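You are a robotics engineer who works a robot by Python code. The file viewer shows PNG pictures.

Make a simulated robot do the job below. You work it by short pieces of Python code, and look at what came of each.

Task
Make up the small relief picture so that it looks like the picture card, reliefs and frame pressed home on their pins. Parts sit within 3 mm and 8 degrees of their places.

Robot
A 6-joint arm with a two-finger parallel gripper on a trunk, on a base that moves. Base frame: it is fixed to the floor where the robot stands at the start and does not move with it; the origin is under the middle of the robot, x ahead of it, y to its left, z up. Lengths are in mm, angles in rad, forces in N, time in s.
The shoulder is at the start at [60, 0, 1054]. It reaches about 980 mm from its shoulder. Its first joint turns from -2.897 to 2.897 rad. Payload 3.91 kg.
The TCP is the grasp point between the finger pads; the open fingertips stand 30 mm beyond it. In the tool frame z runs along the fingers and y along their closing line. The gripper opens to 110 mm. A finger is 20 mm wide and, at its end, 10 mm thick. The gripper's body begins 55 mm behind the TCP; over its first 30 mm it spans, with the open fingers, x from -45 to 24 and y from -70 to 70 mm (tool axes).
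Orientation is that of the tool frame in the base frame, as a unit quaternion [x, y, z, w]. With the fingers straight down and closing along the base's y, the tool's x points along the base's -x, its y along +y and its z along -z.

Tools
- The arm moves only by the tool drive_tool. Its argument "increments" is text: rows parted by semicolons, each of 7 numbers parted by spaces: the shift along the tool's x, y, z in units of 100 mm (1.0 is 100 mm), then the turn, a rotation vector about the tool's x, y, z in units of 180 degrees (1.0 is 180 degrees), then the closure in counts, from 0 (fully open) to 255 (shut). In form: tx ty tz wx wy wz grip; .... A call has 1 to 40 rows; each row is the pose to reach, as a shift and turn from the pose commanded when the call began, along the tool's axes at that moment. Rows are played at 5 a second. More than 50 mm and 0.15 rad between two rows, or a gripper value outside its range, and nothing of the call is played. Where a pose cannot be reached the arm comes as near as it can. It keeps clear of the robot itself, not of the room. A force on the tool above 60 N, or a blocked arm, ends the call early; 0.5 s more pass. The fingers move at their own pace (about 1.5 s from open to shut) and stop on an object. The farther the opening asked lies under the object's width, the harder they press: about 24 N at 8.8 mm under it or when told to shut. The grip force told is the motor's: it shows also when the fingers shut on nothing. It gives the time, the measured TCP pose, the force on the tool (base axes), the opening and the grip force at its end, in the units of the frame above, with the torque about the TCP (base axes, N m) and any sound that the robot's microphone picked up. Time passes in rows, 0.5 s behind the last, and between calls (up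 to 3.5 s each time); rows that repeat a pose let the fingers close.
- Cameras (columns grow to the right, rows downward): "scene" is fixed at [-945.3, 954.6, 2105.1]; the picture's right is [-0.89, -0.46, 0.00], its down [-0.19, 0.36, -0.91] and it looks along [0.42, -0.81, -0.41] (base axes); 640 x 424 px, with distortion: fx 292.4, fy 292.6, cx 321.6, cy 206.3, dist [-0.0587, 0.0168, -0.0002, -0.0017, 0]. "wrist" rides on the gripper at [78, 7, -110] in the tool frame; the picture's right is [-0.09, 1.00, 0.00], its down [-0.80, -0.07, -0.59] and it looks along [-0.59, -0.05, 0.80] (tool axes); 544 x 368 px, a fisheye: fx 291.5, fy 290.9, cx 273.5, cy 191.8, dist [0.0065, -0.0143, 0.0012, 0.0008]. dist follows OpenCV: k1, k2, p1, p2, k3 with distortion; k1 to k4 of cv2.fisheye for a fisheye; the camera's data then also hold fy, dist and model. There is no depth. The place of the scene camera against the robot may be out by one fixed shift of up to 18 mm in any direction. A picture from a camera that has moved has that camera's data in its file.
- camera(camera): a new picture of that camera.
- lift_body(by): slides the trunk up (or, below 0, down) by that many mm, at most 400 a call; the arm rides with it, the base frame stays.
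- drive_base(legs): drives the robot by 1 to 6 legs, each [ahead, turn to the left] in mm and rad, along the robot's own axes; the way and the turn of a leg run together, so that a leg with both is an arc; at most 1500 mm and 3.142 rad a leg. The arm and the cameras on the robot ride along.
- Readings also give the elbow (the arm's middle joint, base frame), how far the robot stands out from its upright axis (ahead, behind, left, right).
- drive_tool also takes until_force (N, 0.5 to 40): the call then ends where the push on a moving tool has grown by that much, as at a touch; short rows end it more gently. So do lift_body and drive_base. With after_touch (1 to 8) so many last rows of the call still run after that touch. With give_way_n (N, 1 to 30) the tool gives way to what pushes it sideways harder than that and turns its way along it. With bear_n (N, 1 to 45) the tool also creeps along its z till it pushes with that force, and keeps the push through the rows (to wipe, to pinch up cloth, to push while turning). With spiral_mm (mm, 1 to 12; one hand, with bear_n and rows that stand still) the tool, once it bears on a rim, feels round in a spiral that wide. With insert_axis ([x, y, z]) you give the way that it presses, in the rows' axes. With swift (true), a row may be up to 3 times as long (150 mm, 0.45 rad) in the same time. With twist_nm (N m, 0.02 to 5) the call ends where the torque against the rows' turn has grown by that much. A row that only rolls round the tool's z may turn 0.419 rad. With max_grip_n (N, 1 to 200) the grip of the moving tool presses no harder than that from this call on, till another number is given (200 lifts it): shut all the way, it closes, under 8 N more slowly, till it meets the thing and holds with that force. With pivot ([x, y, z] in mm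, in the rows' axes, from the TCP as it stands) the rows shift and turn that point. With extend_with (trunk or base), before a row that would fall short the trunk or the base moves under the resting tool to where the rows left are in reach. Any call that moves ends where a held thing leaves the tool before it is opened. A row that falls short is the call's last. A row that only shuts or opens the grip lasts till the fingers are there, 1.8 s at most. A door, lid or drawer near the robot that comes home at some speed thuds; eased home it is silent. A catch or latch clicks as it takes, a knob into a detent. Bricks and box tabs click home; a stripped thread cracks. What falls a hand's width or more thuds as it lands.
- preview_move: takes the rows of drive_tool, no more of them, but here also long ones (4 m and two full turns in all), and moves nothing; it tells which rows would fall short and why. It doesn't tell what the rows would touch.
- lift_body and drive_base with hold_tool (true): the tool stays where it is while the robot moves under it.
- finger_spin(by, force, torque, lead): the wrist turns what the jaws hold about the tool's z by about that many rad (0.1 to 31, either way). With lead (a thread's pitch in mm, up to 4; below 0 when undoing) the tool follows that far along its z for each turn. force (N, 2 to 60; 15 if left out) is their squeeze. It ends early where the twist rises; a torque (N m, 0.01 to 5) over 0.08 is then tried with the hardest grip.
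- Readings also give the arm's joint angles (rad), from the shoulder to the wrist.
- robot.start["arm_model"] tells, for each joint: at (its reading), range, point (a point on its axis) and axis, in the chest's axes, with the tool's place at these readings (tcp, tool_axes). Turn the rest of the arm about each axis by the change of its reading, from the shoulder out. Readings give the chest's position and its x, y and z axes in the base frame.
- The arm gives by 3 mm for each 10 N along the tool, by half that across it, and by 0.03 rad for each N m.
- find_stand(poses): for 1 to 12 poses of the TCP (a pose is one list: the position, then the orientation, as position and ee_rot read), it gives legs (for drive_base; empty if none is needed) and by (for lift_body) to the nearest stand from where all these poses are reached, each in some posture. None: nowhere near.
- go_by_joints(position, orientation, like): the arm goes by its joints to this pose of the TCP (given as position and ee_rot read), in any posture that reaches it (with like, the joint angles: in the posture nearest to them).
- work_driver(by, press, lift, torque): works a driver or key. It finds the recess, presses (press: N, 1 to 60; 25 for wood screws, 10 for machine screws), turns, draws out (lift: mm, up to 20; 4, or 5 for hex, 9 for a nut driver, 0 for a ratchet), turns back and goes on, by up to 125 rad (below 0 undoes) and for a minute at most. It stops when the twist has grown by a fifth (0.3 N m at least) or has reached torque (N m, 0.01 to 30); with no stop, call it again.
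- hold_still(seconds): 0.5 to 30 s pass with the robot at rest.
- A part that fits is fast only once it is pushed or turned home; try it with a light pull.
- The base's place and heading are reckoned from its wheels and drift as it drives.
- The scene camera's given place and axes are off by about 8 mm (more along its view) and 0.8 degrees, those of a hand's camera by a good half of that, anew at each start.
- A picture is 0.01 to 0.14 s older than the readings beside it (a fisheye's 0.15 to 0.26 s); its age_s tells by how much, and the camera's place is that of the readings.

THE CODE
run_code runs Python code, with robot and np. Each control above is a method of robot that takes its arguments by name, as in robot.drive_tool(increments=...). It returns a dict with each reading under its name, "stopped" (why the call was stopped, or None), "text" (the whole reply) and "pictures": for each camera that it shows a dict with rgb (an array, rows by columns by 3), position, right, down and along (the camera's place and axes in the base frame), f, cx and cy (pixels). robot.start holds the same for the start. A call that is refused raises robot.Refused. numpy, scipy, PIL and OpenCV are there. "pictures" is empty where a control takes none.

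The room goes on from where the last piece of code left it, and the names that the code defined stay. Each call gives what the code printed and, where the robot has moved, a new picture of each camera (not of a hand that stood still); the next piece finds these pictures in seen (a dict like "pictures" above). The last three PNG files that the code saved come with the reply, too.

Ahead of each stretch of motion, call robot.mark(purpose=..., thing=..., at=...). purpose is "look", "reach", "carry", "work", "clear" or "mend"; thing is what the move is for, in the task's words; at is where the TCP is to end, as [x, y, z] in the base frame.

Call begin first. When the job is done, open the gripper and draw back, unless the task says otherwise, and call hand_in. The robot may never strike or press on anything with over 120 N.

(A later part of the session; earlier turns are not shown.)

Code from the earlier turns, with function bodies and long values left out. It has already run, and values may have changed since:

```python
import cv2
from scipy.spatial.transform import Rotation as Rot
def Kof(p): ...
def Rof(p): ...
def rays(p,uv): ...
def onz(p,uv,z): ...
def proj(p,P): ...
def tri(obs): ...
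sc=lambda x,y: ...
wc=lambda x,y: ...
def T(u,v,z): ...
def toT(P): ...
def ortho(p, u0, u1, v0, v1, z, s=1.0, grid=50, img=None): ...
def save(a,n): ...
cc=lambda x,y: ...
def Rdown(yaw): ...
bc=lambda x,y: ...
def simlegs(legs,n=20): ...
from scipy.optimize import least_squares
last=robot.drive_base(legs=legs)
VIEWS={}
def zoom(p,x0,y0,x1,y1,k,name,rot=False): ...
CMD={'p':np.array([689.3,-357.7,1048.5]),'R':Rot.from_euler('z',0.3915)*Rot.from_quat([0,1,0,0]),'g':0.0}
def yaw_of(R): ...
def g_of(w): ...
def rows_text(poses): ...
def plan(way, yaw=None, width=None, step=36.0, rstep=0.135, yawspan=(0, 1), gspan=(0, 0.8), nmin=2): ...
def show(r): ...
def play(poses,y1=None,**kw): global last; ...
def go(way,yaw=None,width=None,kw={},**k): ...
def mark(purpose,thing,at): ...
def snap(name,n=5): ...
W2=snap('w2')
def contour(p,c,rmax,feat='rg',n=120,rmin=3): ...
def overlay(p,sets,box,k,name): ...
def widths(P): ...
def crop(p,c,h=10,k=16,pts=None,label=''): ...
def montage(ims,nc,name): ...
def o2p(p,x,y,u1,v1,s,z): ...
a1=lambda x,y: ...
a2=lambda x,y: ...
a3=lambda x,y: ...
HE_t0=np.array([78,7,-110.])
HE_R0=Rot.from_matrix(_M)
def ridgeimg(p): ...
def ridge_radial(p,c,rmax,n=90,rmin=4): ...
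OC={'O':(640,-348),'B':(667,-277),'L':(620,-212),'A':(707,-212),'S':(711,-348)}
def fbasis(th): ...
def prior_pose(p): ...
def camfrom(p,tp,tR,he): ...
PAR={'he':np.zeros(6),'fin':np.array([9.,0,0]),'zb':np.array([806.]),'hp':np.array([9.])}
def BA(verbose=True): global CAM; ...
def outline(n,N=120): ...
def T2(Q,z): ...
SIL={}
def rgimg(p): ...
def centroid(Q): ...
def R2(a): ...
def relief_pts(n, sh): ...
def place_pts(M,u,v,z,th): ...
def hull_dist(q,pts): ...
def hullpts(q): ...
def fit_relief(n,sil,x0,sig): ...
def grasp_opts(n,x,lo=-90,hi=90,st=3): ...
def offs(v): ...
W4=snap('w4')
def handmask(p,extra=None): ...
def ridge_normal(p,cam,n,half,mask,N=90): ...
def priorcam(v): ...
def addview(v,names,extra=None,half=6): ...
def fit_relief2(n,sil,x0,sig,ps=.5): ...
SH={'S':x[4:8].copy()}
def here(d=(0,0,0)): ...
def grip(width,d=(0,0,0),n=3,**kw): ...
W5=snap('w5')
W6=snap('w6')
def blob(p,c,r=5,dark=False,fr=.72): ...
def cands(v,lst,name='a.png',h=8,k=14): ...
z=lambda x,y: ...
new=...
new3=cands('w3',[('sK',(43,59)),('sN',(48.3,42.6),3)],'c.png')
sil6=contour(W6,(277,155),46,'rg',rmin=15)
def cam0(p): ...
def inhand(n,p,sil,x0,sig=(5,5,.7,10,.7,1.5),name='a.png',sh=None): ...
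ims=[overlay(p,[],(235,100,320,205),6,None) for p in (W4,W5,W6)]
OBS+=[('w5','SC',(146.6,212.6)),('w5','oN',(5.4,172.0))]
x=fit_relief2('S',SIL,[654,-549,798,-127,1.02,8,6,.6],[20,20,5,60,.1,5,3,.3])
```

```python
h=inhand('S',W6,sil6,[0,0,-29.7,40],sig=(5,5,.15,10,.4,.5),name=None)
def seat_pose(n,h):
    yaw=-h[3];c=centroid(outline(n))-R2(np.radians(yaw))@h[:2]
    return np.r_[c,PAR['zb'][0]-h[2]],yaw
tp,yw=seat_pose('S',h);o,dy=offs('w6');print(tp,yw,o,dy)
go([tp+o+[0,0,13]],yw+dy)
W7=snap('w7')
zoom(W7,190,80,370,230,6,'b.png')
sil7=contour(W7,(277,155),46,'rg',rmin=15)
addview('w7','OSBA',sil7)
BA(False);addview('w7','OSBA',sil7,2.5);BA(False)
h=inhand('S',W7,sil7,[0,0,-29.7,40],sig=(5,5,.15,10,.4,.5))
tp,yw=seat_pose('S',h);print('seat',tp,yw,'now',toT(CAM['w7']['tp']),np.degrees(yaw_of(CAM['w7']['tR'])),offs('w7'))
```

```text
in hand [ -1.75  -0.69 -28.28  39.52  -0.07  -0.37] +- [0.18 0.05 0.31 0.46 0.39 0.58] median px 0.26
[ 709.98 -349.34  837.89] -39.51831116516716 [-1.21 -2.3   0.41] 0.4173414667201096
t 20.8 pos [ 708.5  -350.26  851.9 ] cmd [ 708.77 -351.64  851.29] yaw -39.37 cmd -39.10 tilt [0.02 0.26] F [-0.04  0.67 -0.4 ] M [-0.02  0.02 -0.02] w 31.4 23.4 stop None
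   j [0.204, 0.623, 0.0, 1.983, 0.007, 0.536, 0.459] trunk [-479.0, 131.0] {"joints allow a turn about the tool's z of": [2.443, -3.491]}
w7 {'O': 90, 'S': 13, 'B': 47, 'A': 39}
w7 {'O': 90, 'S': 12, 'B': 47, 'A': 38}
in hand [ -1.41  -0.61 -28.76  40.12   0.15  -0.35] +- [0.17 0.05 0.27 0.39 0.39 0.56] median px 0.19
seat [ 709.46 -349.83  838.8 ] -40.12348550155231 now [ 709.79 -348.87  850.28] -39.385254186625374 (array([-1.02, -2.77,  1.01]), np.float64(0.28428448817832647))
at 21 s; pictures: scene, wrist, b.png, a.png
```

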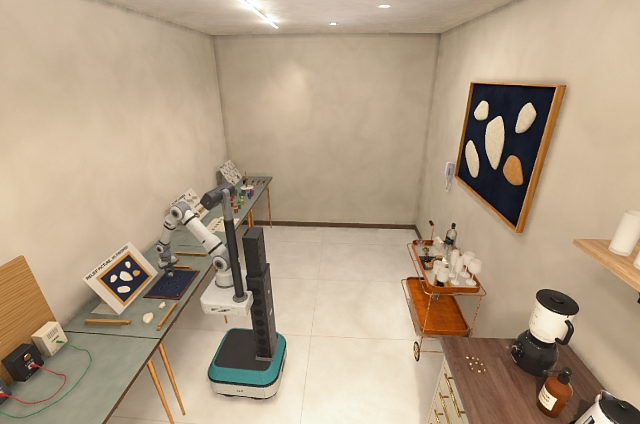

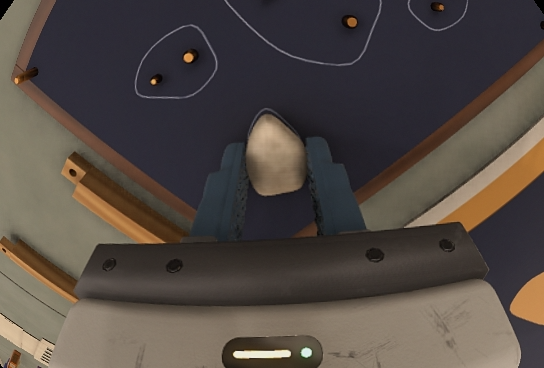

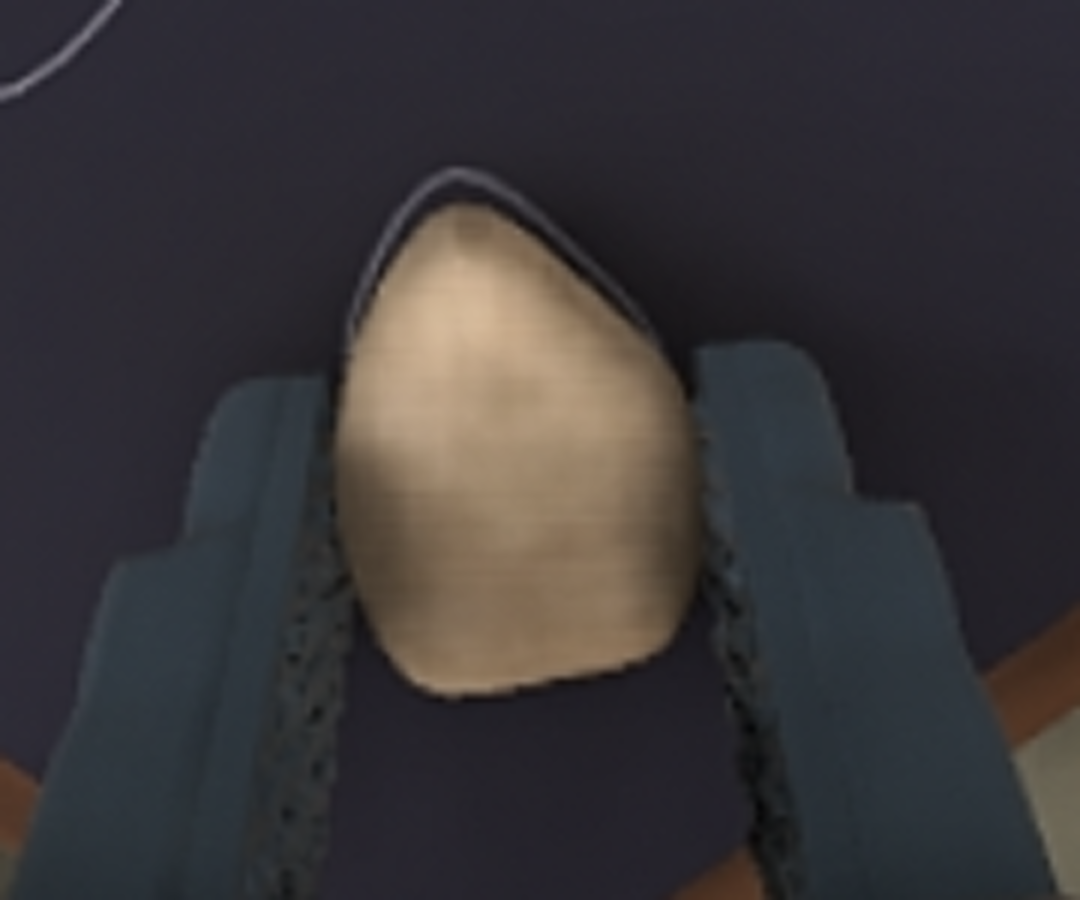

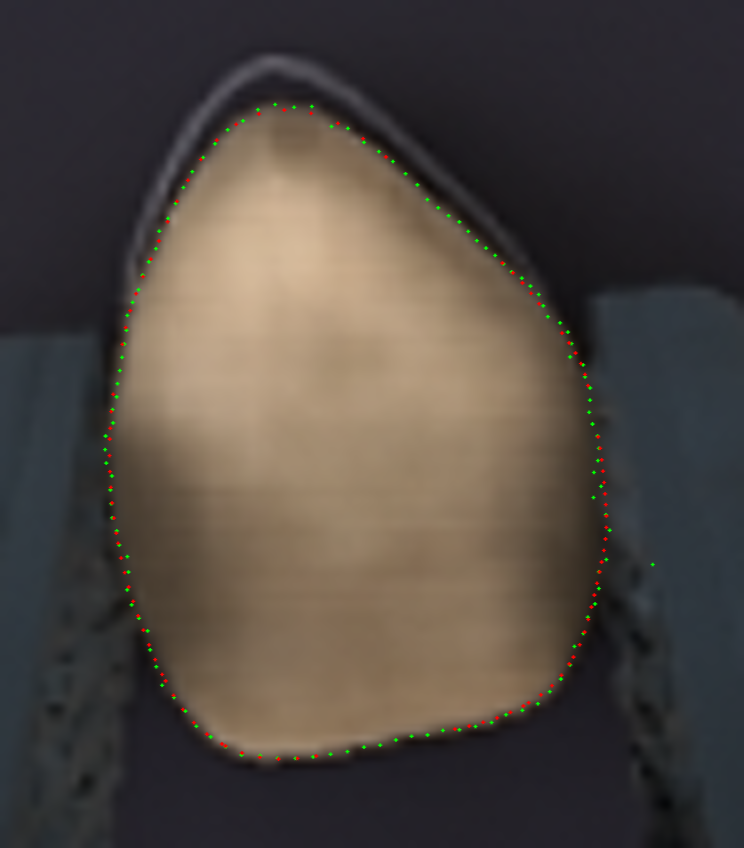

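```python
def rob(r,c=2.): return np.sign(r)*c*np.sqrt(np.log1p((r/c)**2))
def inhand(n,p,sil,x0,sig=(5,5,.3,10,.4,.6,.6),name='a.png',sh=None):
    M=relief_pts(n,SH[n] if sh is None else sh);c=cam0(p);x0=np.r_[x0,0,0,0][:7]
    def pts(x):
        X=np.c_[M[:,:2]@R2(np.radians(x[3])).T,M[:,2]];X=Rot.from_rotvec(np.radians([x[4],x[5],0])).apply(X)+x[:3];return T2(X[:,:2],X[:,2])
    x=x0
    for cc_ in (8,2):
        r=least_squares(lambda x:np.r_[rob((hull_dist(proj(c,pts(x)),sil)-x[6])/.6,cc_),(x-x0)/sig],x);x=r.x
    print('in hand',r.x,'+-',np.sqrt(np.diag(np.linalg.pinv(r.jac.T@r.jac))),'median px %.2f'%(np.median(np.abs(r.fun))*.6))
    if name: overlay(p,[sil,hullpts(proj(c,pts(r.x)))],(*(sil.min(0)-12),*(sil.max(0)+12)),6,name)
    return r.x
h=inhand('S',W7,sil7,[0,0,-29.7,40],name=None)
tp,yw=seat_pose('S',h);o,dy=offs('w7');print('seat',tp,yw,'delta',tp-toT(CAM['w7']['tp']))
def lower(tgt,yaw,dzs,**kw):
    R=Rot.from_euler('z',np.radians(yaw)-CMD['yaw'])*CMD['R']
    return play([(T(*(np.array(tgt)+[0,0,d])),R,CMD['g']) for d in dzs],np.radians(yaw),**kw)
mark('work','press the small white relief onto its pins',tp)
r=lower(tp+o,yw+dy,[10,8.5,7,5.5,4,2.5,1,0,-1,-2],until_force=8)
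print(r['text'])
W8=snap('w8')
```

```text
in hand [ -0.92  -0.65 -29.62  40.12   0.13  -0.32   0.26] +- [0.18 0.05 0.3  0.37 0.37 0.55 0.09] median px 0.18
seat [ 709.11 -349.48  839.66] -40.12295894765483 delta [ -0.68  -0.61 -10.63]
t 23.6 pos [ 707.18 -352.53  842.5 ] cmd [ 708.09 -352.25  838.67] yaw -39.94 cmd -39.84 tilt [-0.04  0.16] F [-0.65  1.26  1.3 ] M [-0.01  0.01  0.02] w 31.4 24.2 stop stopped in row 10: the force on the tool changed by as much as was asked; the commanded pose now lies on the row's line, as far along as the tool got
   j [0.206, 0.644, 0.0, 1.983, 0.005, 0.517, 0.466] trunk [-479.0, 131.0] {"joints allow a turn about the tool's z of": [2.443, -3.491], 'stopped in row 10': "the force on the tool changed by as much as was asked; the commanded pose now lies on the row's line, as far along as the tool got"}
time: 23.6
position: [789.1, -41.3, 842.5]
ee_rot: [0.143, 0.99, 0.001, -0.001]
wrist_force: [-1.1, 0.9, 1.3]
wrist_torque: [-0.01, 0.01, 0.02]
width: 31.4
grip_force: 24.2
joint angles: [0.206, 0.644, 0.0, 1.983, 0.005, 0.517, 0.466]
elbow: [579.0, -81.5, 1349.8]
joints allow a turn about the tool's z of: [2.443, -3.491]
trunk travel left (down, up): [-479.0, 131.0]
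robot x, y, heading: [254.2, -157.1, 0.394]
stands out: [589.0, 260.0, 263.0, 263.0]
chest position: [257.0, -153.3, 1054.1]
chest axes: [[0.9242, 0.3818, -0.0002], [-0.3818, 0.9242, 0.0], [0.0001, 0.0001, 1.0]]
stopped in row 10: the force on the tool changed by as much as was asked; the commanded pose now lies on the row's line, as far along as the tool got
at 24 s; pictures: scene, wrist
```

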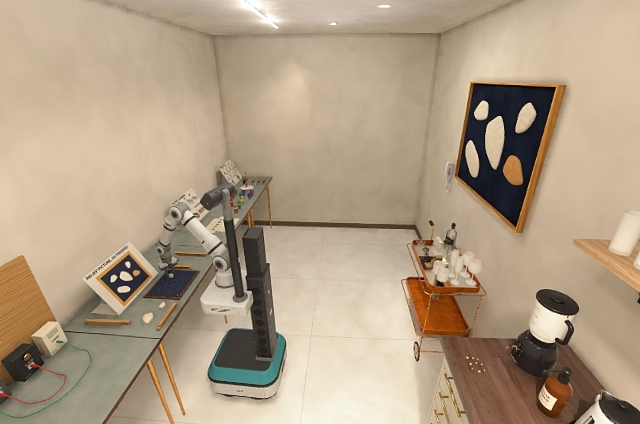

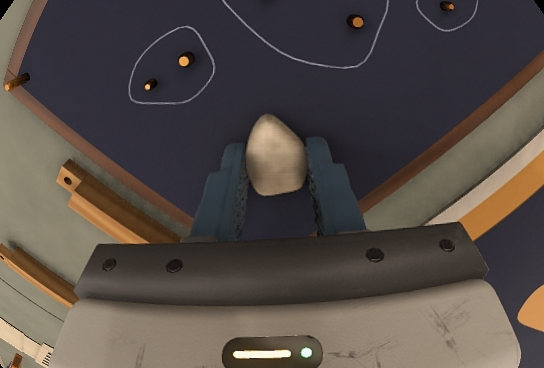

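```python
FREE=set('OSBAL')
def locate(v,extra=None,names=None,pts=(),half=7):
    p=VIEWS[v];tp0,R0=prior_pose(p);m=handmask(p,extra);x=np.zeros(6);zb=PAR['zb'][0]
    mk=lambda x:camfrom(p,tp0+x[:3],Rot.from_rotvec(x[3:]*1e-3)*R0,PAR['he'])
    for hf in (half,2.5):
        rid={n:ridge_normal(p,mk(x),n,hf,m) for n in (FREE if names is None else names)};rid={n:rays(p,r)@Rof(p) for n,r in rid.items() if len(r)>=8}
        def res(x,c_):
            c=mk(x);out=[x[:3]/1.5,x[3:]/3.5]
            for n,nr in rid.items():
                d=nr@Rof(c).T;o=c['position'];t=(zb-o[2])/d[:,2];Q=toT(o+d*t[:,None])[:,:2]-OC[n]
                out.append(rob((fbasis(np.arctan2(Q[:,1],Q[:,0]))@PAR['o_'+n]-np.hypot(*Q.T))/(t/291*.45),c_))
            for X,q in pts: out.append(rob((proj(c,T(*(PAR['p_'+X] if isinstance(X,str) else X)))[0]-q)/.35,c_))
            return np.concatenate(out)
        for c_ in (10,2): r=least_squares(res,x,args=(c_,));x=r.x
    CAM[v]=c=mk(x)
    print(v,'seen at',toT(c['tp']),'yaw %.2f'%np.degrees(yaw_of(c['tR'])),'tilt',np.degrees(toT(c['tR'].apply([0,0,1]))[:2]),{n:len(q) for n,q in rid.items()},'rms %.2f'%np.sqrt(np.mean(r.fun**2)),'sd',np.sqrt(np.diag(np.linalg.inv(r.jac.T@r.jac))))
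    return c
def part_state(n,v,h):
    c=CAM[v];P=toT(c['tp']+(c['tR']*Rdown(0).inv()).apply(T(*h[:3])))
    e=P-np.r_[centroid(outline(n)),PAR['zb'][0]];print('part off its place by',e,'turn %.2f'%((np.degrees(yaw_of(c['tR']))+h[3]+180)%360-180));return e
W8['nocmd']=True
sil8=contour(W8,(277,155),46,'rg',rmin=15)
locate('w8',sil8,'OBA');h8=inhand('S',W8,sil8,[0,0,-29.7,40]);part_state('S','w8',h8)
```

```text
w8 seen at [ 709.47 -349.65  840.77] yaw -39.83 tilt [-0.01  0.15] {'O': 90, 'B': 46, 'A': 37} rms 0.42 sd [0.11 0.06 0.2  1.15 3.24 0.47]
in hand [ -0.89  -0.65 -29.64  40.03   0.16  -0.2    0.19] +- [0.18 0.05 0.3  0.37 0.37 0.55 0.09] median px 0.20
part off its place by [ 0.38 -0.13  1.1 ] turn 0.19
at 24 s; pictures: a.png
```

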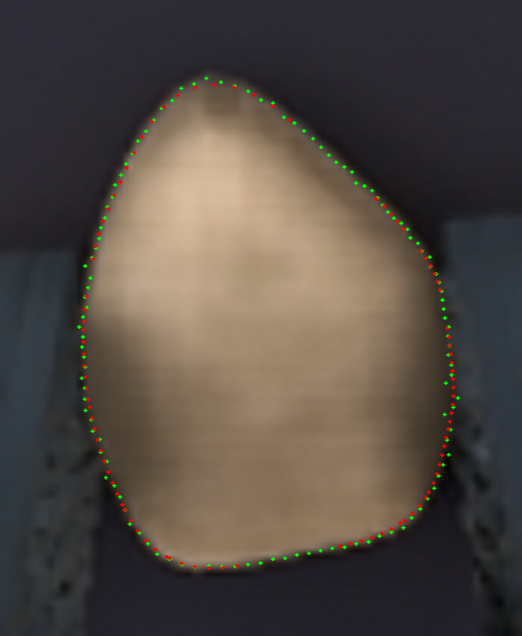

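```python
def sync(z=None):
    c=toT(CMD['p']);c[2]=(last['position'][2]-0.3*last['wrist_force'][2]) if z is None else z;CMD['p']=T(*c)
def bear(F,n=7,**kw):
    r=play([(CMD['p'],CMD['R'],CMD['g'])]*n,bear_n=F,**kw);sync();return r
sync(841.6)
r=bear(25)
W9=snap('w9');W9['nocmd']=True
sil=contour(W9,(277,155),46,'rg',rmin=15)
locate('w9',sil,'OBA');h9=inhand('S',W9,sil,[0,0,-29.7,40]);part_state('S','w9',h9)
```

```text
t 25.1 pos [ 707.18 -352.53  842.4 ] cmd [ 708.09 -352.25  841.6 ] yaw -39.94 cmd -39.84 tilt [0. 0.] F [-2.49  1.3  23.1 ] M [-0.08  0.13 -0.02] w 31.4 24.6 stop None
   j [0.204, 0.648, 0.0, 1.979, 0.0, 0.515, 0.473] trunk [-479.0, 131.0] {'mean force': [-1.9, 0.65, 20.93], "joints allow a turn about the tool's z of": [2.443, -3.491]}
w9 seen at [ 709.47 -349.58  840.63] yaw -39.88 tilt [ 0.03 -0.01] {'O': 90, 'B': 46, 'A': 37} rms 0.43 sd [0.11 0.06 0.2  1.15 3.24 0.47]
in hand [ -0.9   -0.61 -29.66  40.02   0.13   0.05   0.29] +- [0.18 0.05 0.3  0.38 0.37 0.54 0.1 ] median px 0.24
part off its place by [ 0.41 -0.09  0.94] turn 0.14
at 25 s; pictures: scene, wrist, a.png
```

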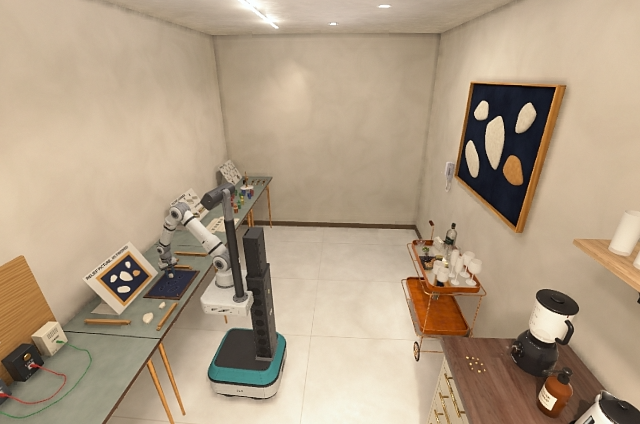

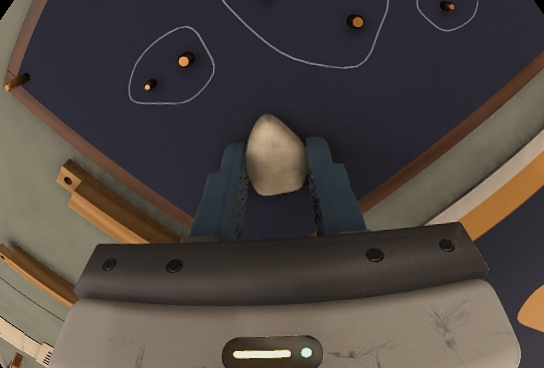

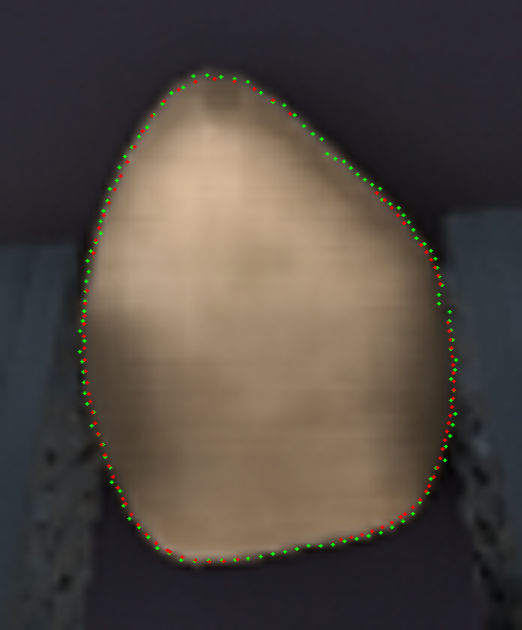

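```python
sync()
print(toT(CMD['p']))
mark('work','check the small white relief with a light pull',tp+[0,0,2])
def up(dzs,**kw): return lower(here(),np.degrees(CMD['yaw']),dzs,**kw)
r=up([1.5,3])
f=r['wrist_force'][2]
if f>0:
    d=0.3*(f+4);r=up([d/3,2*d/3,d])
def check(n,v,c=(277,155),rm=46,x0=None,name=None,**k):
    p=snap(v);p['nocmd']=True;sil=contour(p,c,rm,'rg',rmin=15)
    locate(v,sil,FREE-{n},**k);h=inhand(n,p,sil,x0,name=name);part_state(n,v,h);return h
check('S','w10',x0=[0,0,-29.7,40])
```

```text
[ 708.09 -352.25  835.47]
t 25.6 pos [ 707.18 -352.53  842.4 ] cmd [ 708.09 -352.25  838.47] yaw -39.94 cmd -39.84 tilt [0. 0.] F [-1.37  1.36 17.2 ] M [-0.07  0.13  0.  ] w 31.4 23.9 stop None
   j [0.204, 0.648, 0.0, 1.981, 0.002, 0.515, 0.473] trunk [-479.0, 131.0] {"joints allow a turn about the tool's z of": [2.443, -3.491]}
t 26.5 pos [ 707.2  -352.75  842.5 ] cmd [ 708.09 -352.25  844.83] yaw -39.83 cmd -39.84 tilt [-0.13  0.22] F [-1.26  0.87  1.  ] M [ 0.01  0.03 -0.06] w 31.4 24.1 stop None
   j [0.208, 0.644, 0.0, 1.981, 0.009, 0.518, 0.463] trunk [-479.0, 131.0] {"joints allow a turn about the tool's z of": [2.443, -3.491]}
w10 seen at [ 709.55 -349.69  840.76] yaw -39.86 tilt [-0.11  0.17] {'A': 37, 'B': 46, 'O': 90} rms 0.44 sd [0.11 0.06 0.21 1.16 3.24 0.47]
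in hand [ -0.92  -0.62 -29.62  39.79   0.17  -0.25   0.23] +- [0.18 0.05 0.3  0.38 0.37 0.55 0.09] median px 0.22
part off its place by [ 0.4  -0.11  1.1 ] turn -0.07
at 27 s; pictures: scene, wrist
```

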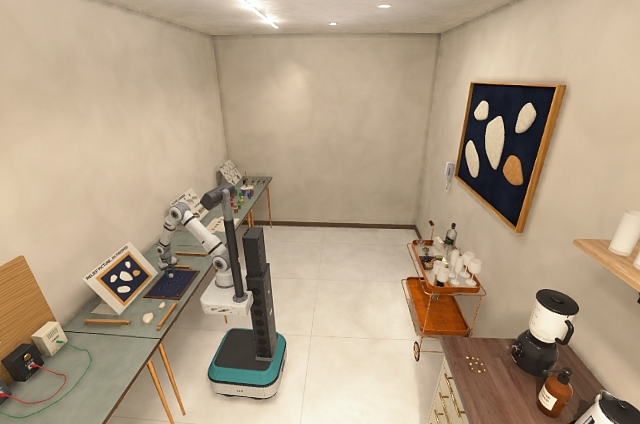

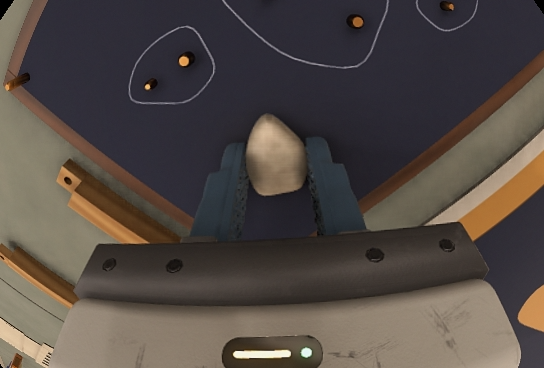

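```python
sync(841.3)
r=up([1.1,2.2,2.2])
check('S','w11',x0=[0,0,-29.7,40])
```

```text
t 27.2 pos [ 706.71 -351.12  844.6 ] cmd [ 708.09 -352.25  843.5 ] yaw -39.83 cmd -39.84 tilt [-0.04  0.16] F [-0.65 -0.48 -0.6 ] M [ 0.03  0.03 -0.02] w 31.4 23.9 stop None
   j [0.208, 0.641, 0.0, 1.983, 0.007, 0.522, 0.464] trunk [-479.0, 131.0] {"joints allow a turn about the tool's z of": [2.443, -3.491]}
w11 seen at [ 709.28 -349.97  841.99] yaw -39.86 tilt [-0.02  0.19] {'A': 37, 'B': 46, 'O': 90} rms 0.43 sd [0.11 0.06 0.21 1.17 3.25 0.47]
in hand [ -0.93  -0.64 -29.65  40.13   0.23  -0.16   0.24] +- [0.18 0.05 0.3  0.38 0.37 0.55 0.09] median px 0.19
part off its place by [ 0.16 -0.39  2.31] turn 0.26
at 27 s; pictures: scene, wrist
```

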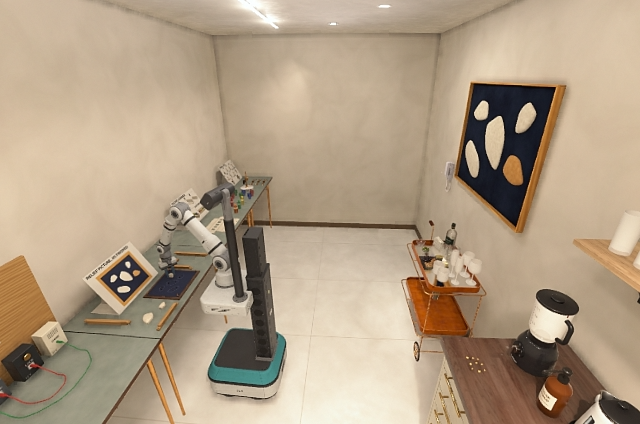

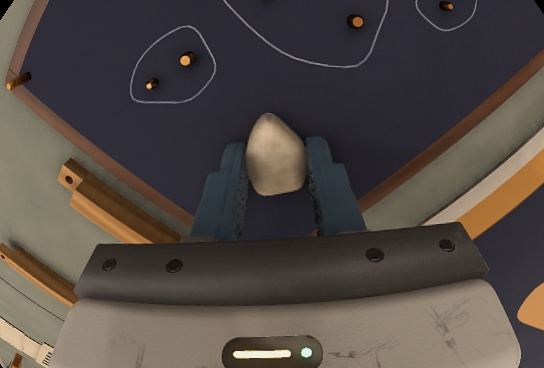

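```python
mark('mend','small white relief: grip higher and seat again',tp+[0,0,3])
R=CMD['R'];P=lambda d:T(*here((0,0,d)))
go_=[(P(-1),R,g_of(20)),(P(-1),R,g_of(38)),(P(-1),R,g_of(38)),(P(0),R,g_of(38)),(P(1.2),R,g_of(38)),(P(1.2),R,g_of(38)),(P(1.2),R,g_of(20)),(P(1.2),R,g_of(20))]
play(go_)
h=check('S','w12',x0=[0,0,-32.2,40])
```

```text
t 29.4 pos [ 706.86 -351.51  844.9 ] cmd [ 708.09 -352.25  844.7 ] yaw -39.83 cmd -39.84 tilt [0.02 0.26] F [-0.41  1.81 -0.7 ] M [0.03 0.01 0.03] w 30.8 24.1 stop None
   j [0.208, 0.637, 0.0, 1.984, 0.009, 0.522, 0.464] trunk [-479.0, 131.0] {'mean force': [0.05, 0.41, 0.15], "joints allow a turn about the tool's z of": [2.443, -3.491]}
w12 seen at [ 709.01 -349.79  844.03] yaw -39.82 tilt [0.  0.2] {'A': 37, 'B': 46, 'O': 90} rms 0.42 sd [0.12 0.07 0.21 1.19 3.26 0.48]
in hand [ -0.43  -0.67 -32.11  40.11   0.04  -0.39   0.32] +- [0.18 0.05 0.3  0.37 0.38 0.55 0.09] median px 0.20
part off its place by [ 0.26 -0.53  1.88] turn 0.28
at 29 s; pictures: scene, wrist
```

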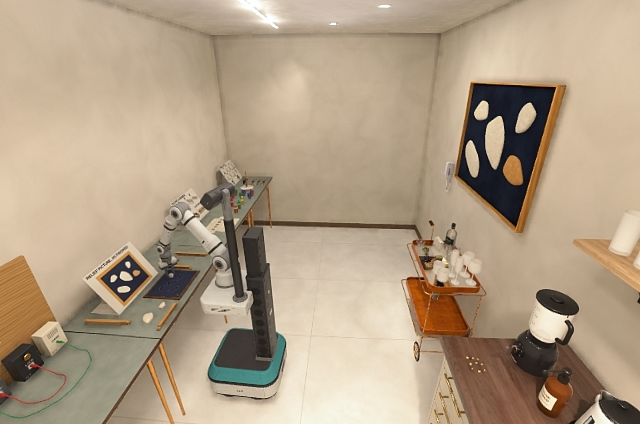

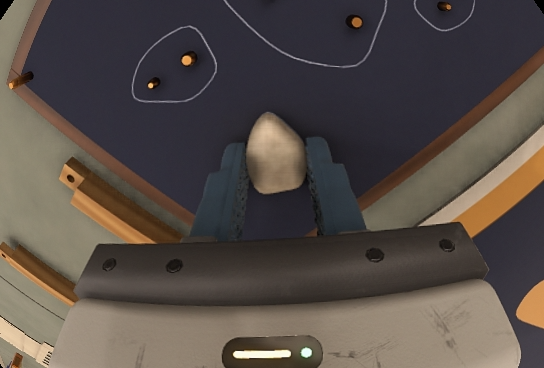

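```python
r=up([3,6,8,6,3]);r=up([-1.5,-3,-4,-5,-6,-7,-8,-9,-10],until_force=6)
sync()
h=check('S','w13',x0=[0,0,-32.0,40])
```

```text
t 30.7 pos [ 707.78 -351.15  848.2 ] cmd [ 708.09 -352.25  847.7 ] yaw -39.83 cmd -39.84 tilt [-0.04  0.16] F [-0.43 -0.25  0.2 ] M [ 0.    0.03 -0.02] w 30.8 23.8 stop None
   j [0.206, 0.632, 0.0, 1.983, 0.007, 0.531, 0.464] trunk [-479.0, 131.0] {"joints allow a turn about the tool's z of": [2.443, -3.491]}
t 32.6 pos [ 707.53 -350.72  844.2 ] cmd [ 708.09 -352.25  837.7 ] yaw -39.83 cmd -39.84 tilt [-0.04  0.16] F [-1.11  0.7   0.5 ] M [-0.01 -0.03  0.01] w 30.8 23.9 stop stopped in row 7: the force on the tool changed by as much as was asked; the commanded pose now lies on the row's line, as far along as the tool got
   j [0.206, 0.641, 0.0, 1.983, 0.007, 0.52, 0.464] trunk [-479.0, 131.0] {"joints allow a turn about the tool's z of": [2.443, -3.491], 'heard': 'snap', 'stopped in row 7': "the force on the tool changed by as much as was asked; the commanded pose now lies on the row's line, as far along as the tool got"}
w13 seen at [ 709.06 -349.4   842.78] yaw -39.82 tilt [-0.06  0.18] {'A': 38, 'B': 47, 'O': 90} rms 0.43 sd [0.12 0.06 0.2  1.17 3.24 0.47]
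in hand [ -0.52  -0.68 -31.9   40.1    0.04  -0.4    0.24] +- [0.18 0.05 0.3  0.38 0.38 0.55 0.09] median px 0.21
part off its place by [ 0.2  -0.1   0.85] turn 0.28
at 33 s; pictures: scene, wrist
```

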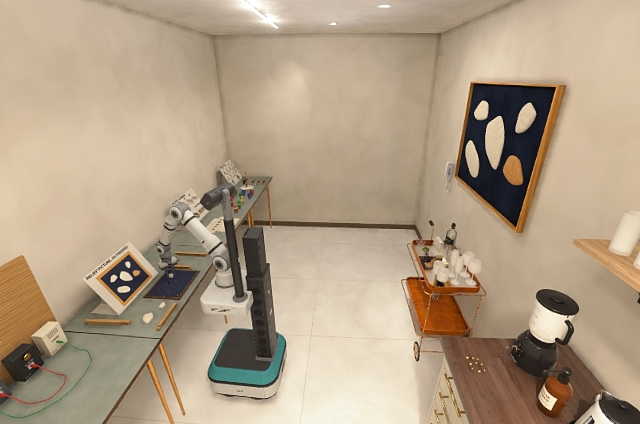

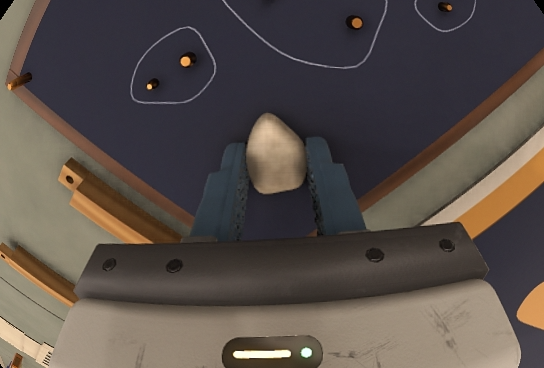

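```python
mark('work','check the small white relief with a light pull',tp+[0,0,4])
r=up([1,2,2])
h=check('S','w14',x0=[0,0,-32.0,40])
```

```text
t 33.3 pos [ 707.67 -350.67  844.4 ] cmd [ 708.09 -352.25  846.05] yaw -39.83 cmd -39.84 tilt [-0.04  0.16] F [-1.18 -0.47 -4.5 ] M [0.02 0.02 0.04] w 30.8 24.3 stop None
   j [0.206, 0.639, 0.0, 1.984, 0.007, 0.522, 0.466] trunk [-479.0, 131.0] {"joints allow a turn about the tool's z of": [2.443, -3.491]}
w14 seen at [ 709.07 -349.41  842.82] yaw -39.83 tilt [-0.06  0.18] {'A': 38, 'B': 47, 'O': 90} rms 0.43 sd [0.12 0.06 0.2  1.17 3.24 0.47]
in hand [ -0.57  -0.71 -31.91  40.05   0.12  -0.34   0.25] +- [0.18 0.05 0.3  0.38 0.38 0.55 0.09] median px 0.22
part off its place by [ 0.16 -0.1   0.87] turn 0.23
at 33 s; pictures: scene, wrist
```

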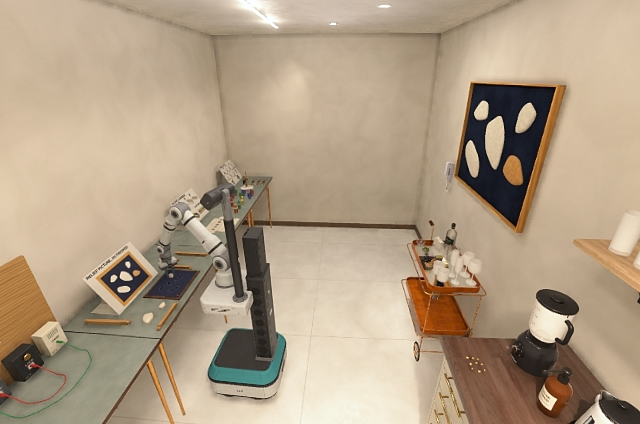

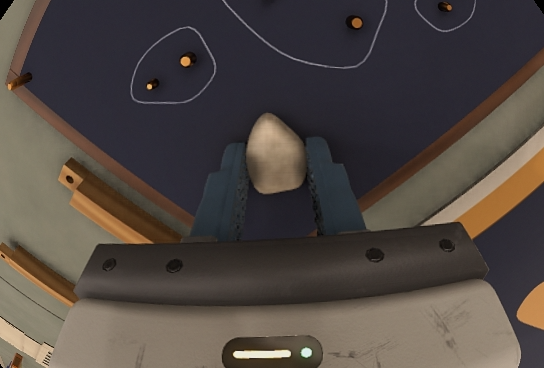

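```python
FREE-={'S'}
silO={'w2':contour(W2,(419,107),28,'rg')};silL={'w2':contour(W2,(481,115),32,'rg')}
sh=list(SH['S'])
XO=[fit_relief('O',silO,[789,-551,799.1,th]+sh,[20,20,.5,60,.02,1,1,.1]) for th in (-70,110)]
XL=[fit_relief('L',silL,[888,-542,799.1,th]+sh,[20,20,.5,60,.02,1,1,.1]) for th in (-85,95)]
grasp_opts('O',XO[0],-10,45,4);grasp_opts('L',XL[0],-50,-15,3)
im=ortho(CAM['w6'],540,790,-440,-120,PAR['zb'][0],4)
for n in OC:
    for u,v in outline(n): cv2.circle(im,(int((-120-v)*4),int((790-u)*4)),1,(0,255,0),-1)
for k in PAR:
    if k.startswith('p_'): u,v,_=PAR[k];cv2.circle(im,(int((-120-v)*4),int((790-u)*4)),4,(255,0,0),-1)
save(im,'a.png')
```

```text
O [ 790.77 -550.42  799.12  -47.87    1.04    6.85    8.1     0.36] +- [0.38 0.19 0.5  0.73 0.01 0.8  0.88 0.08] rms px 0.15
O [ 794.13 -552.22  799.14  105.12    1.13   -0.25    4.23    0.44] +- [1.71 0.92 0.5  1.86 0.02 3.19 6.42 0.16] rms px 1.99
L [ 890.4  -541.92  799.1   -91.46    1.03    7.51    8.31    0.33] +- [0.69 0.23 0.5  0.59 0.01 0.86 0.95 0.09] rms px 0.24
L [ 890.15 -541.9   799.1    88.19    1.03    7.72    8.56    0.32] +- [0.72 0.24 0.5  0.68 0.01 0.94 1.04 0.09] rms px 0.41
yaw -10 w 42.69  contacts [5.4 9.8] [-18.2 -10.6] centre [ 787.79 -547.71]
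yaw -6 w 41.46  contacts [6.2 10.8] [-3.8 3.3] centre [ 795.14 -548.67]
yaw -2 w 40.82  contacts [7.0 11.8] [-3.4 4.1] centre [ 795.75 -548.71]
yaw 2 w 40.14  contacts [7.6 12.6] [-3.2 5.4] centre [ 796.36 -548.69]
yaw 6 w 39.52  contacts [7.9 13.5] [-2.5 5.8] centre [ 796.82 -548.67]
yaw 10 w 38.93  contacts [8.0 13.9] [-1.1 5.4] centre [ 797.12 -548.66]
yaw 14 w 38.32  contacts [7.5 14.3] [-0.8 5.1] centre [ 797.07 -548.7 ]
yaw 18 w 37.69  contacts [5.4 14.5] [-0.8 4.5] centre [ 796.44 -548.92]
yaw 22 w 37.11  contacts [0.3 14.0] [-1.1 4.1] centre [ 795.01 -549.5 ]
yaw 26 w 36.92  contacts [-0.4 8.4] [-1.7 4.0] centre [ 793.5 -550.1]
yaw 30 w 36.75  contacts [-2.3 6.8] [-2.2 4.8] centre [ 792.88 -550.41]
yaw 34 w 36.63  contacts [-8.5 6.0] [-2.6 7.3] centre [ 792.07 -550.92]
yaw 38 w 37.20  contacts [-8.7 -0.3] [-1.4 8.0] centre [ 791.03 -551.59]
yaw 42 w 37.90  contacts [-9.1 -1.9] [0.8 8.2] centre [ 791.13 -551.5 ]
yaw -50 w 45.13  contacts [15.4 22.1] [-17.2 -9.0] centre [ 892.17 -544.12]
yaw -47 w 43.46  contacts [15.3 22.4] [-16.7 -8.6] centre [ 892.37 -544.36]
yaw -44 w 41.81  contacts [14.6 22.5] [-16.4 -8.0] centre [ 892.4 -544.4]
yaw -41 w 40.22  contacts [2.5 22.2] [-15.9 -6.9] centre [ 890.12 -542.41]
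yaw -38 w 39.28  contacts [-5.5 10.7] [-15.3 -4.5] centre [ 887.48 -540.2 ]
yaw -35 w 38.73  contacts [-15.5 6.3] [-14.1 2.6] centre [ 886.95 -539.74]
yaw -32 w 39.11  contacts [-18.4 -4.0] [-8.9 14.5] centre [ 887.4  -539.88]
yaw -29 w 40.30  contacts [-19.7 -8.5] [5.8 20.6] centre [ 890.06 -541.43]
yaw -26 w 41.88  contacts [-21.0 -10.7] [8.8 23.7] centre [ 890.51 -541.65]
yaw -23 w 43.79  contacts [-21.6 -12.2] [14.6 24.3] centre [ 891.62 -542.21]
yaw -20 w 45.79  contacts [-22.5 -13.2] [16.3 24.3] centre [ 891.59 -542.21]
yaw -17 w 47.84  contacts [-22.6 -14.3] [16.9 24.3] centre [ 891.45 -542.17]
at 33 s; pictures: a.png
```

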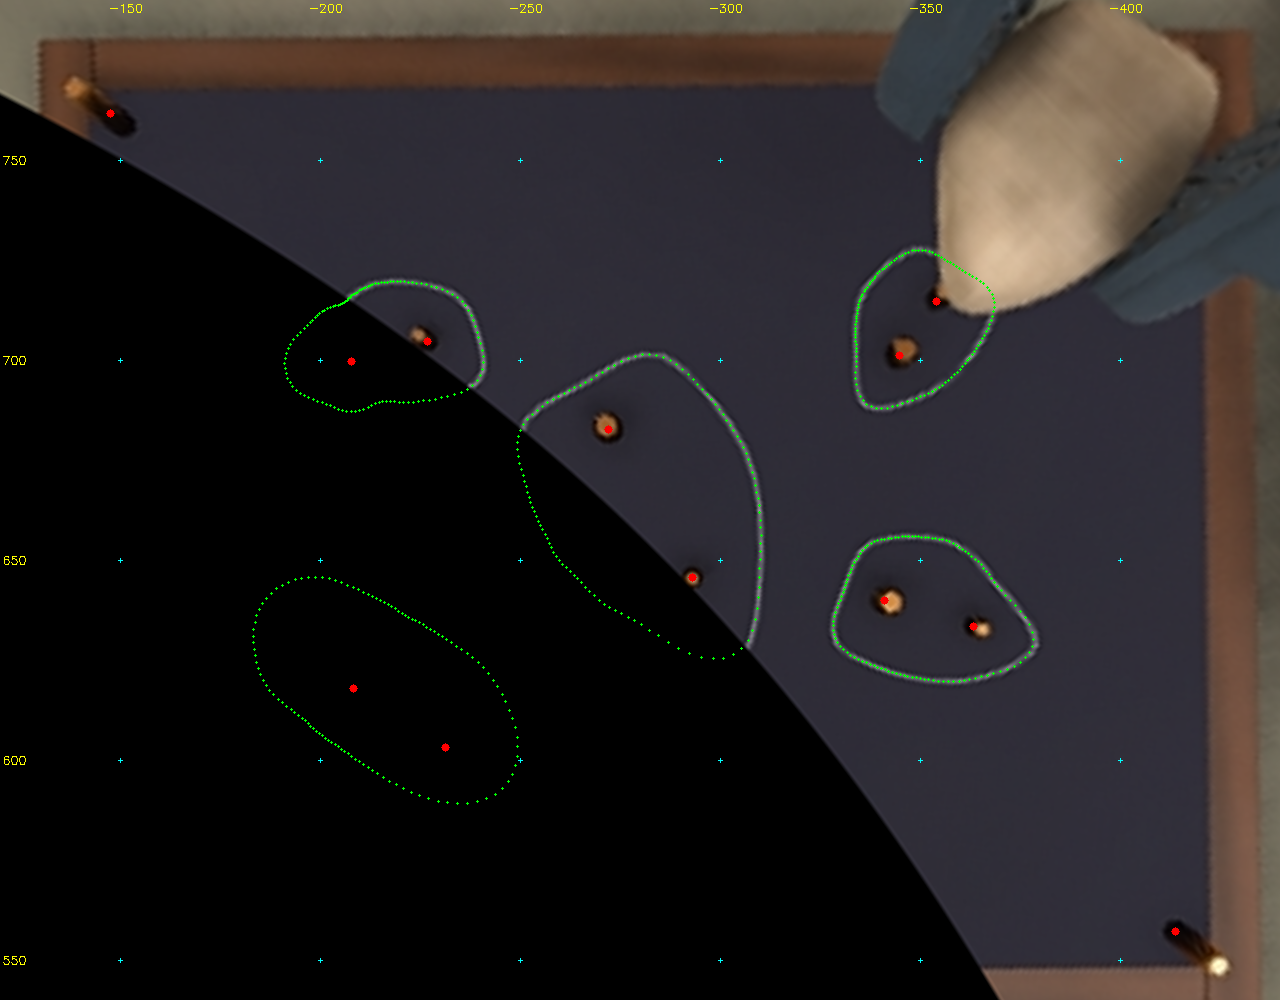

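```python
def release(w,thing,dz=-1.0):
    mark('clear',thing,here((0,0,dz)));return play([(T(*here((0,0,dz))),CMD['R'],g_of(w))]*2)
release(44,'small white relief (upper right)')
mark('reach','orange relief',(792,-551,833))
go([here((0,0,85)),(770,-500,935),(792,-552,885)],33,56,yawspan=(.12,1),gspan=(.1,.8))
p=snap('w15');CAM['w15']=priorcam('w15')
save(ortho(CAM['w15'],700,950,-700,-400,803,4),'a.png')
```

```text
t 34.1 pos [ 708.48 -351.56  844.2 ] cmd [ 708.09 -352.25  845.05] yaw -39.83 cmd -39.84 tilt [-0.04  0.16] F [ 0.41  0.69 -0.6 ] M [ 0.01 -0.02  0.01] w 43.8 0.0 stop None
   j [0.206, 0.639, 0.0, 1.983, 0.005, 0.524, 0.466] trunk [-479.0, 131.0] {"joints allow a turn about the tool's z of": [2.443, -3.491]}
t 37.3 pos [ 791.7  -550.88  882.6 ] cmd [ 792. -552.  885.] yaw 32.81 cmd 33.00 tilt [-0.12  0.1 ] F [-0.03 -0.31 -0.2 ] M [ 0.02 -0.03  0.03] w 55.8 0.1 stop None
   j [0.487, 0.845, 0.0, 1.403, 0.002, 0.897, -1.082] trunk [-479.0, 131.0] {"joints allow a turn about the tool's z of": [4.014, -1.92]}
at 37 s; pictures: scene, wrist, a.png
```

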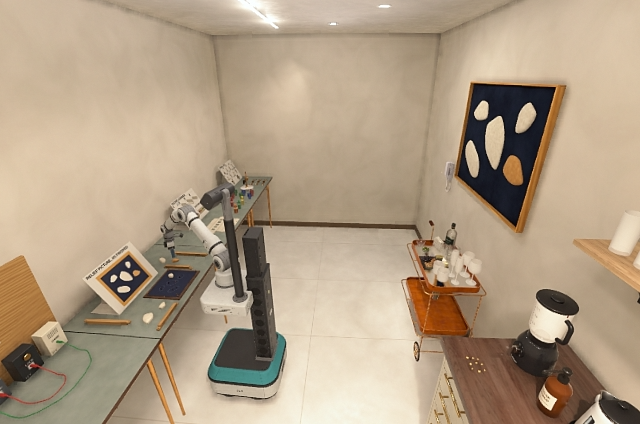

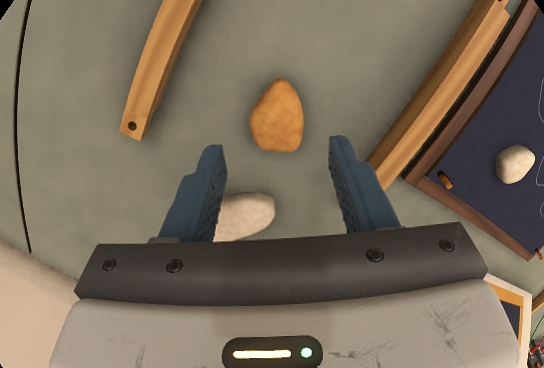

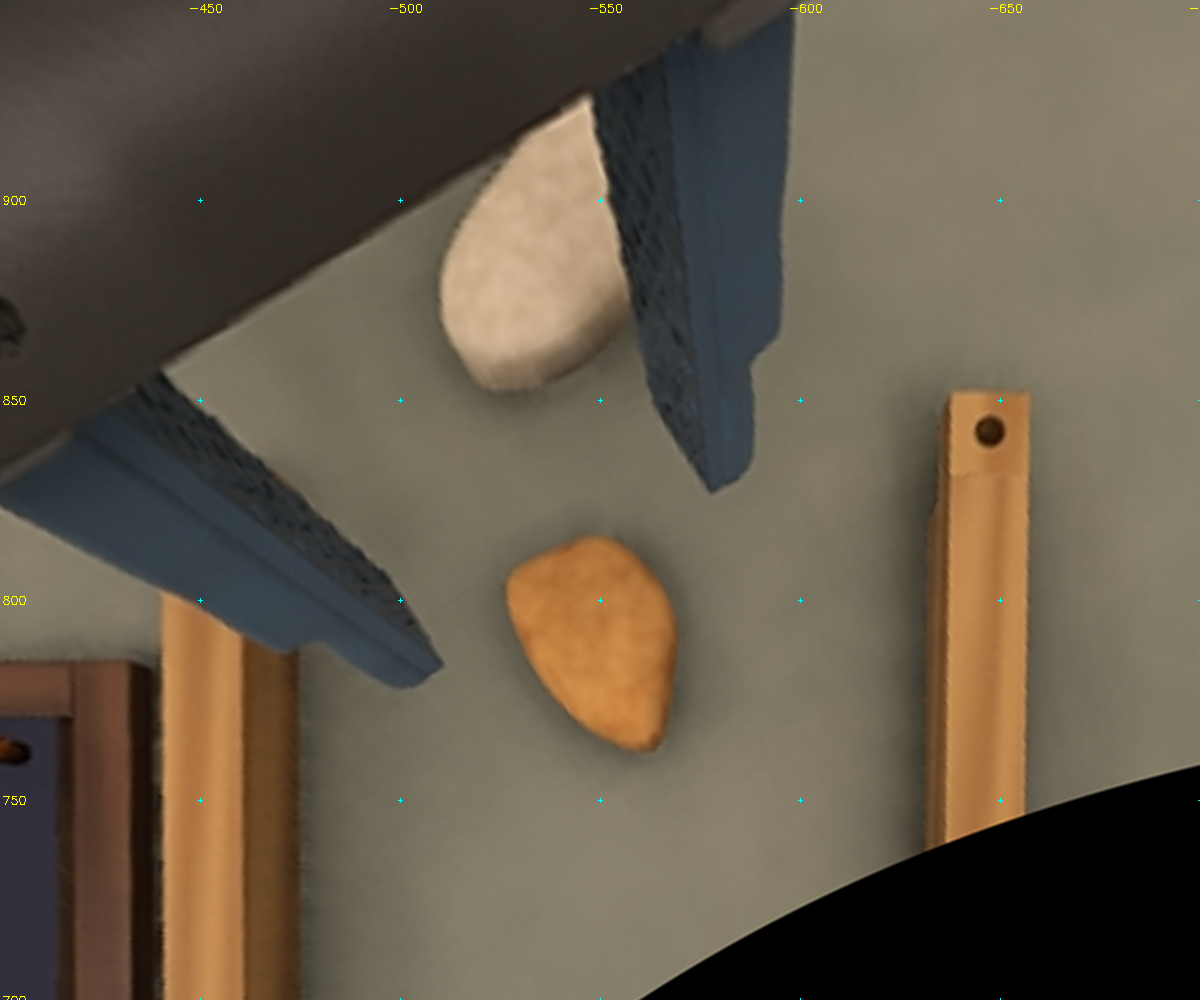

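```python
silO['w15']=contour(p,(278,116),46,'rg',rmin=12)
x=fit_relief2('O',silO,[790.8,-550.4,799.1,-48]+sh,[20,20,.4,60,.02,1,1,.1],ps=1.);SH['O']=x[4:8].copy()
def best_grasp(n,x,y0,span=10):
    Q=outline(n,720);Q=(Q-centroid(Q))*x[4]@R2(np.radians(x[3])).T;best=None
    for y in np.arange(y0-span,y0+span,.5):
        a=np.radians(y);d=np.array([-np.sin(a),np.cos(a)]);e=np.array([np.cos(a),np.sin(a)]);s_=Q@d;t=Q@e
        A=t[s_>s_.max()-.3];B=t[s_<s_.min()+.3]
        c=x[:2]+d*(s_.max()+s_.min())/2+e*(A.mean()+B.mean())/2
        if best is None or np.ptp(s_)<best[0]: best=(np.ptp(s_),y,c)
    print('grasp',best);return best
w,gy,gc=best_grasp('O',x,33)
o,dy=offs('w15');print(o,dy)
tgt=np.r_[gc,x[2]+32.6]+x[-3:]+o;print(tgt)
go([tgt],gy,52)
p=snap('w16');s16=contour(p,(277,155),56,'rg',rmin=15)
h=inhand('O',p,s16,[0,0,-32.6,x[3]-gy],sig=(5,5,2,10,.3,.3,.1))
```

```text
O [790.14, -550.401, 799.186, -47.783, 1.048, 6.785, 7.808, 0.383] +- [1.05 0.72 0.41 0.31 0.01 0.65 0.92 0.08] [ 0.72 -0.04 -0.04 -0.72  0.04  0.7 ] rms px 0.19
grasp (np.float64(36.82534899551361), np.float64(33.5), array([ 791.53, -550.86]))
[ 0.27 -0.77  1.  ] 0.03478540776315298
[ 791.08 -551.59  833.48]
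t 38.1 pos [ 789.23 -551.55  833.  ] cmd [ 791.08 -551.59  833.48] yaw 33.47 cmd 33.50 tilt [-0.01  0.11] F [-0.7  -0.35  0.  ] M [ 0.01 -0.    0.01] w 51.8 0.3 stop None
   j [0.487, 0.92, 0.0, 1.414, 0.002, 0.812, -1.091] trunk [-479.0, 131.0] {"joints allow a turn about the tool's z of": [4.014, -1.92]}
in hand [ -0.7    0.16 -32.71 -80.99  -0.07  -0.11  -0.03] +- [0.24 0.05 0.42 0.27 0.29 0.29 0.1 ] median px 0.18
at 38 s; pictures: scene, wrist, a.png
```

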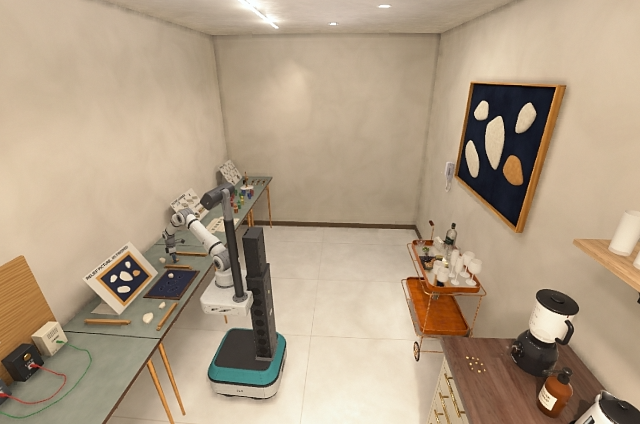

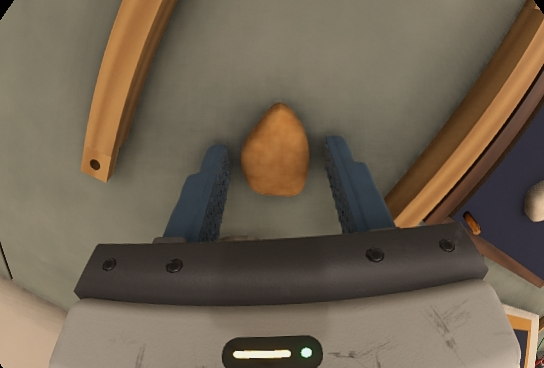

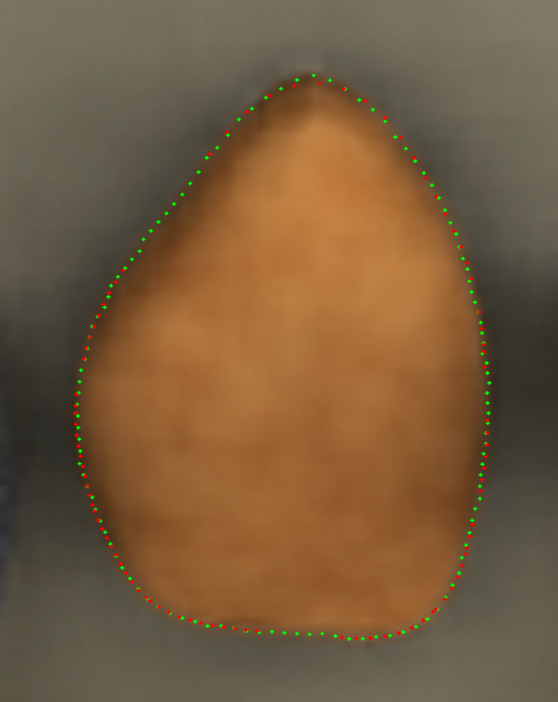

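```python
grip(24)
p=snap('w17');h=inhand('O',p,contour(p,(277,155),56,'rg',rmin=15),[0,0,-32.7,-81],sig=(5,5,1,10,.4,.6,.3),name=None)
assert 32<last['width']<39
OFF=np.array([-1.0,-2.3,1.0])
tp,yw=seat_pose('O',h)
mark('carry','orange relief',tp)
go([here((0,0,105)),tp+OFF+[0,0,110],tp+OFF+[0,0,17]],yw+.2,yawspan=(.1,.85))
def hover(n,v,x0,rm=56,c=(277,155),ba=False,**k):
    p=snap(v);sil=contour(p,c,rm,'rg',rmin=15)
    locate(v,sil,FREE,**k)
    if ba:
        addview(v,FREE,sil,3);BA(False);addview(v,FREE,sil,2);BA(False)
    h=inhand(n,p,sil,x0);part_state(n,v,h);print(offs(v));return h
h=hover('O','w18',h[:4])
```

```text
t 39.2 pos [ 789.32 -551.59  832.9 ] cmd [ 791.08 -551.59  833.48] yaw 33.47 cmd 33.50 tilt [-0.01  0.11] F [ 0.84  0.18 -0.7 ] M [-0.02 -0.02  0.01] w 35.3 24.1 stop None
   j [0.487, 0.92, 0.0, 1.414, 0.002, 0.812, -1.091] trunk [-479.0, 131.0] {'mean force': [-0.09, 0.22, 0.1], "joints allow a turn about the tool's z of": [4.014, -1.92]}
in hand [ -0.75   1.1  -32.12 -81.02  -0.05  -0.72  -0.09] +- [0.4  0.05 0.72 0.28 0.37 0.51 0.19] median px 0.18
t 41.9 pos [ 635.05 -351.15  859.6 ] cmd [ 636.91 -353.93  860.16] yaw 81.20 cmd 81.22 tilt [-0.06  0.1 ] F [-0.85 -0.94  0.1 ] M [-0.02 -0.   -0.01] w 35.3 23.6 stop None
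   j [0.248, 0.504, 0.0, 2.206, 0.0, 0.433, -1.682] trunk [-479.0, 131.0] {"joints allow a turn about the tool's z of": [4.712, -1.222]}
w18 seen at [ 637.14 -350.05  859.61] yaw 81.09 tilt [-0.14  0.17] {'B': 18, 'O': 29} rms 0.87 sd [0.17 0.17 0.42 3.32 3.28 1.96]
in hand [ -0.88   1.12 -32.01 -80.87  -0.07  -1.07  -0.07] +- [0.17 0.05 0.29 0.28 0.37 0.5  0.1 ] median px 0.22
part off its place by [-0.89  1.55 17.56] turn 0.22
(array([-0.23, -3.88,  0.55]), np.float64(0.12989475586851973))
at 42 s; pictures: scene, wrist, a.png
```

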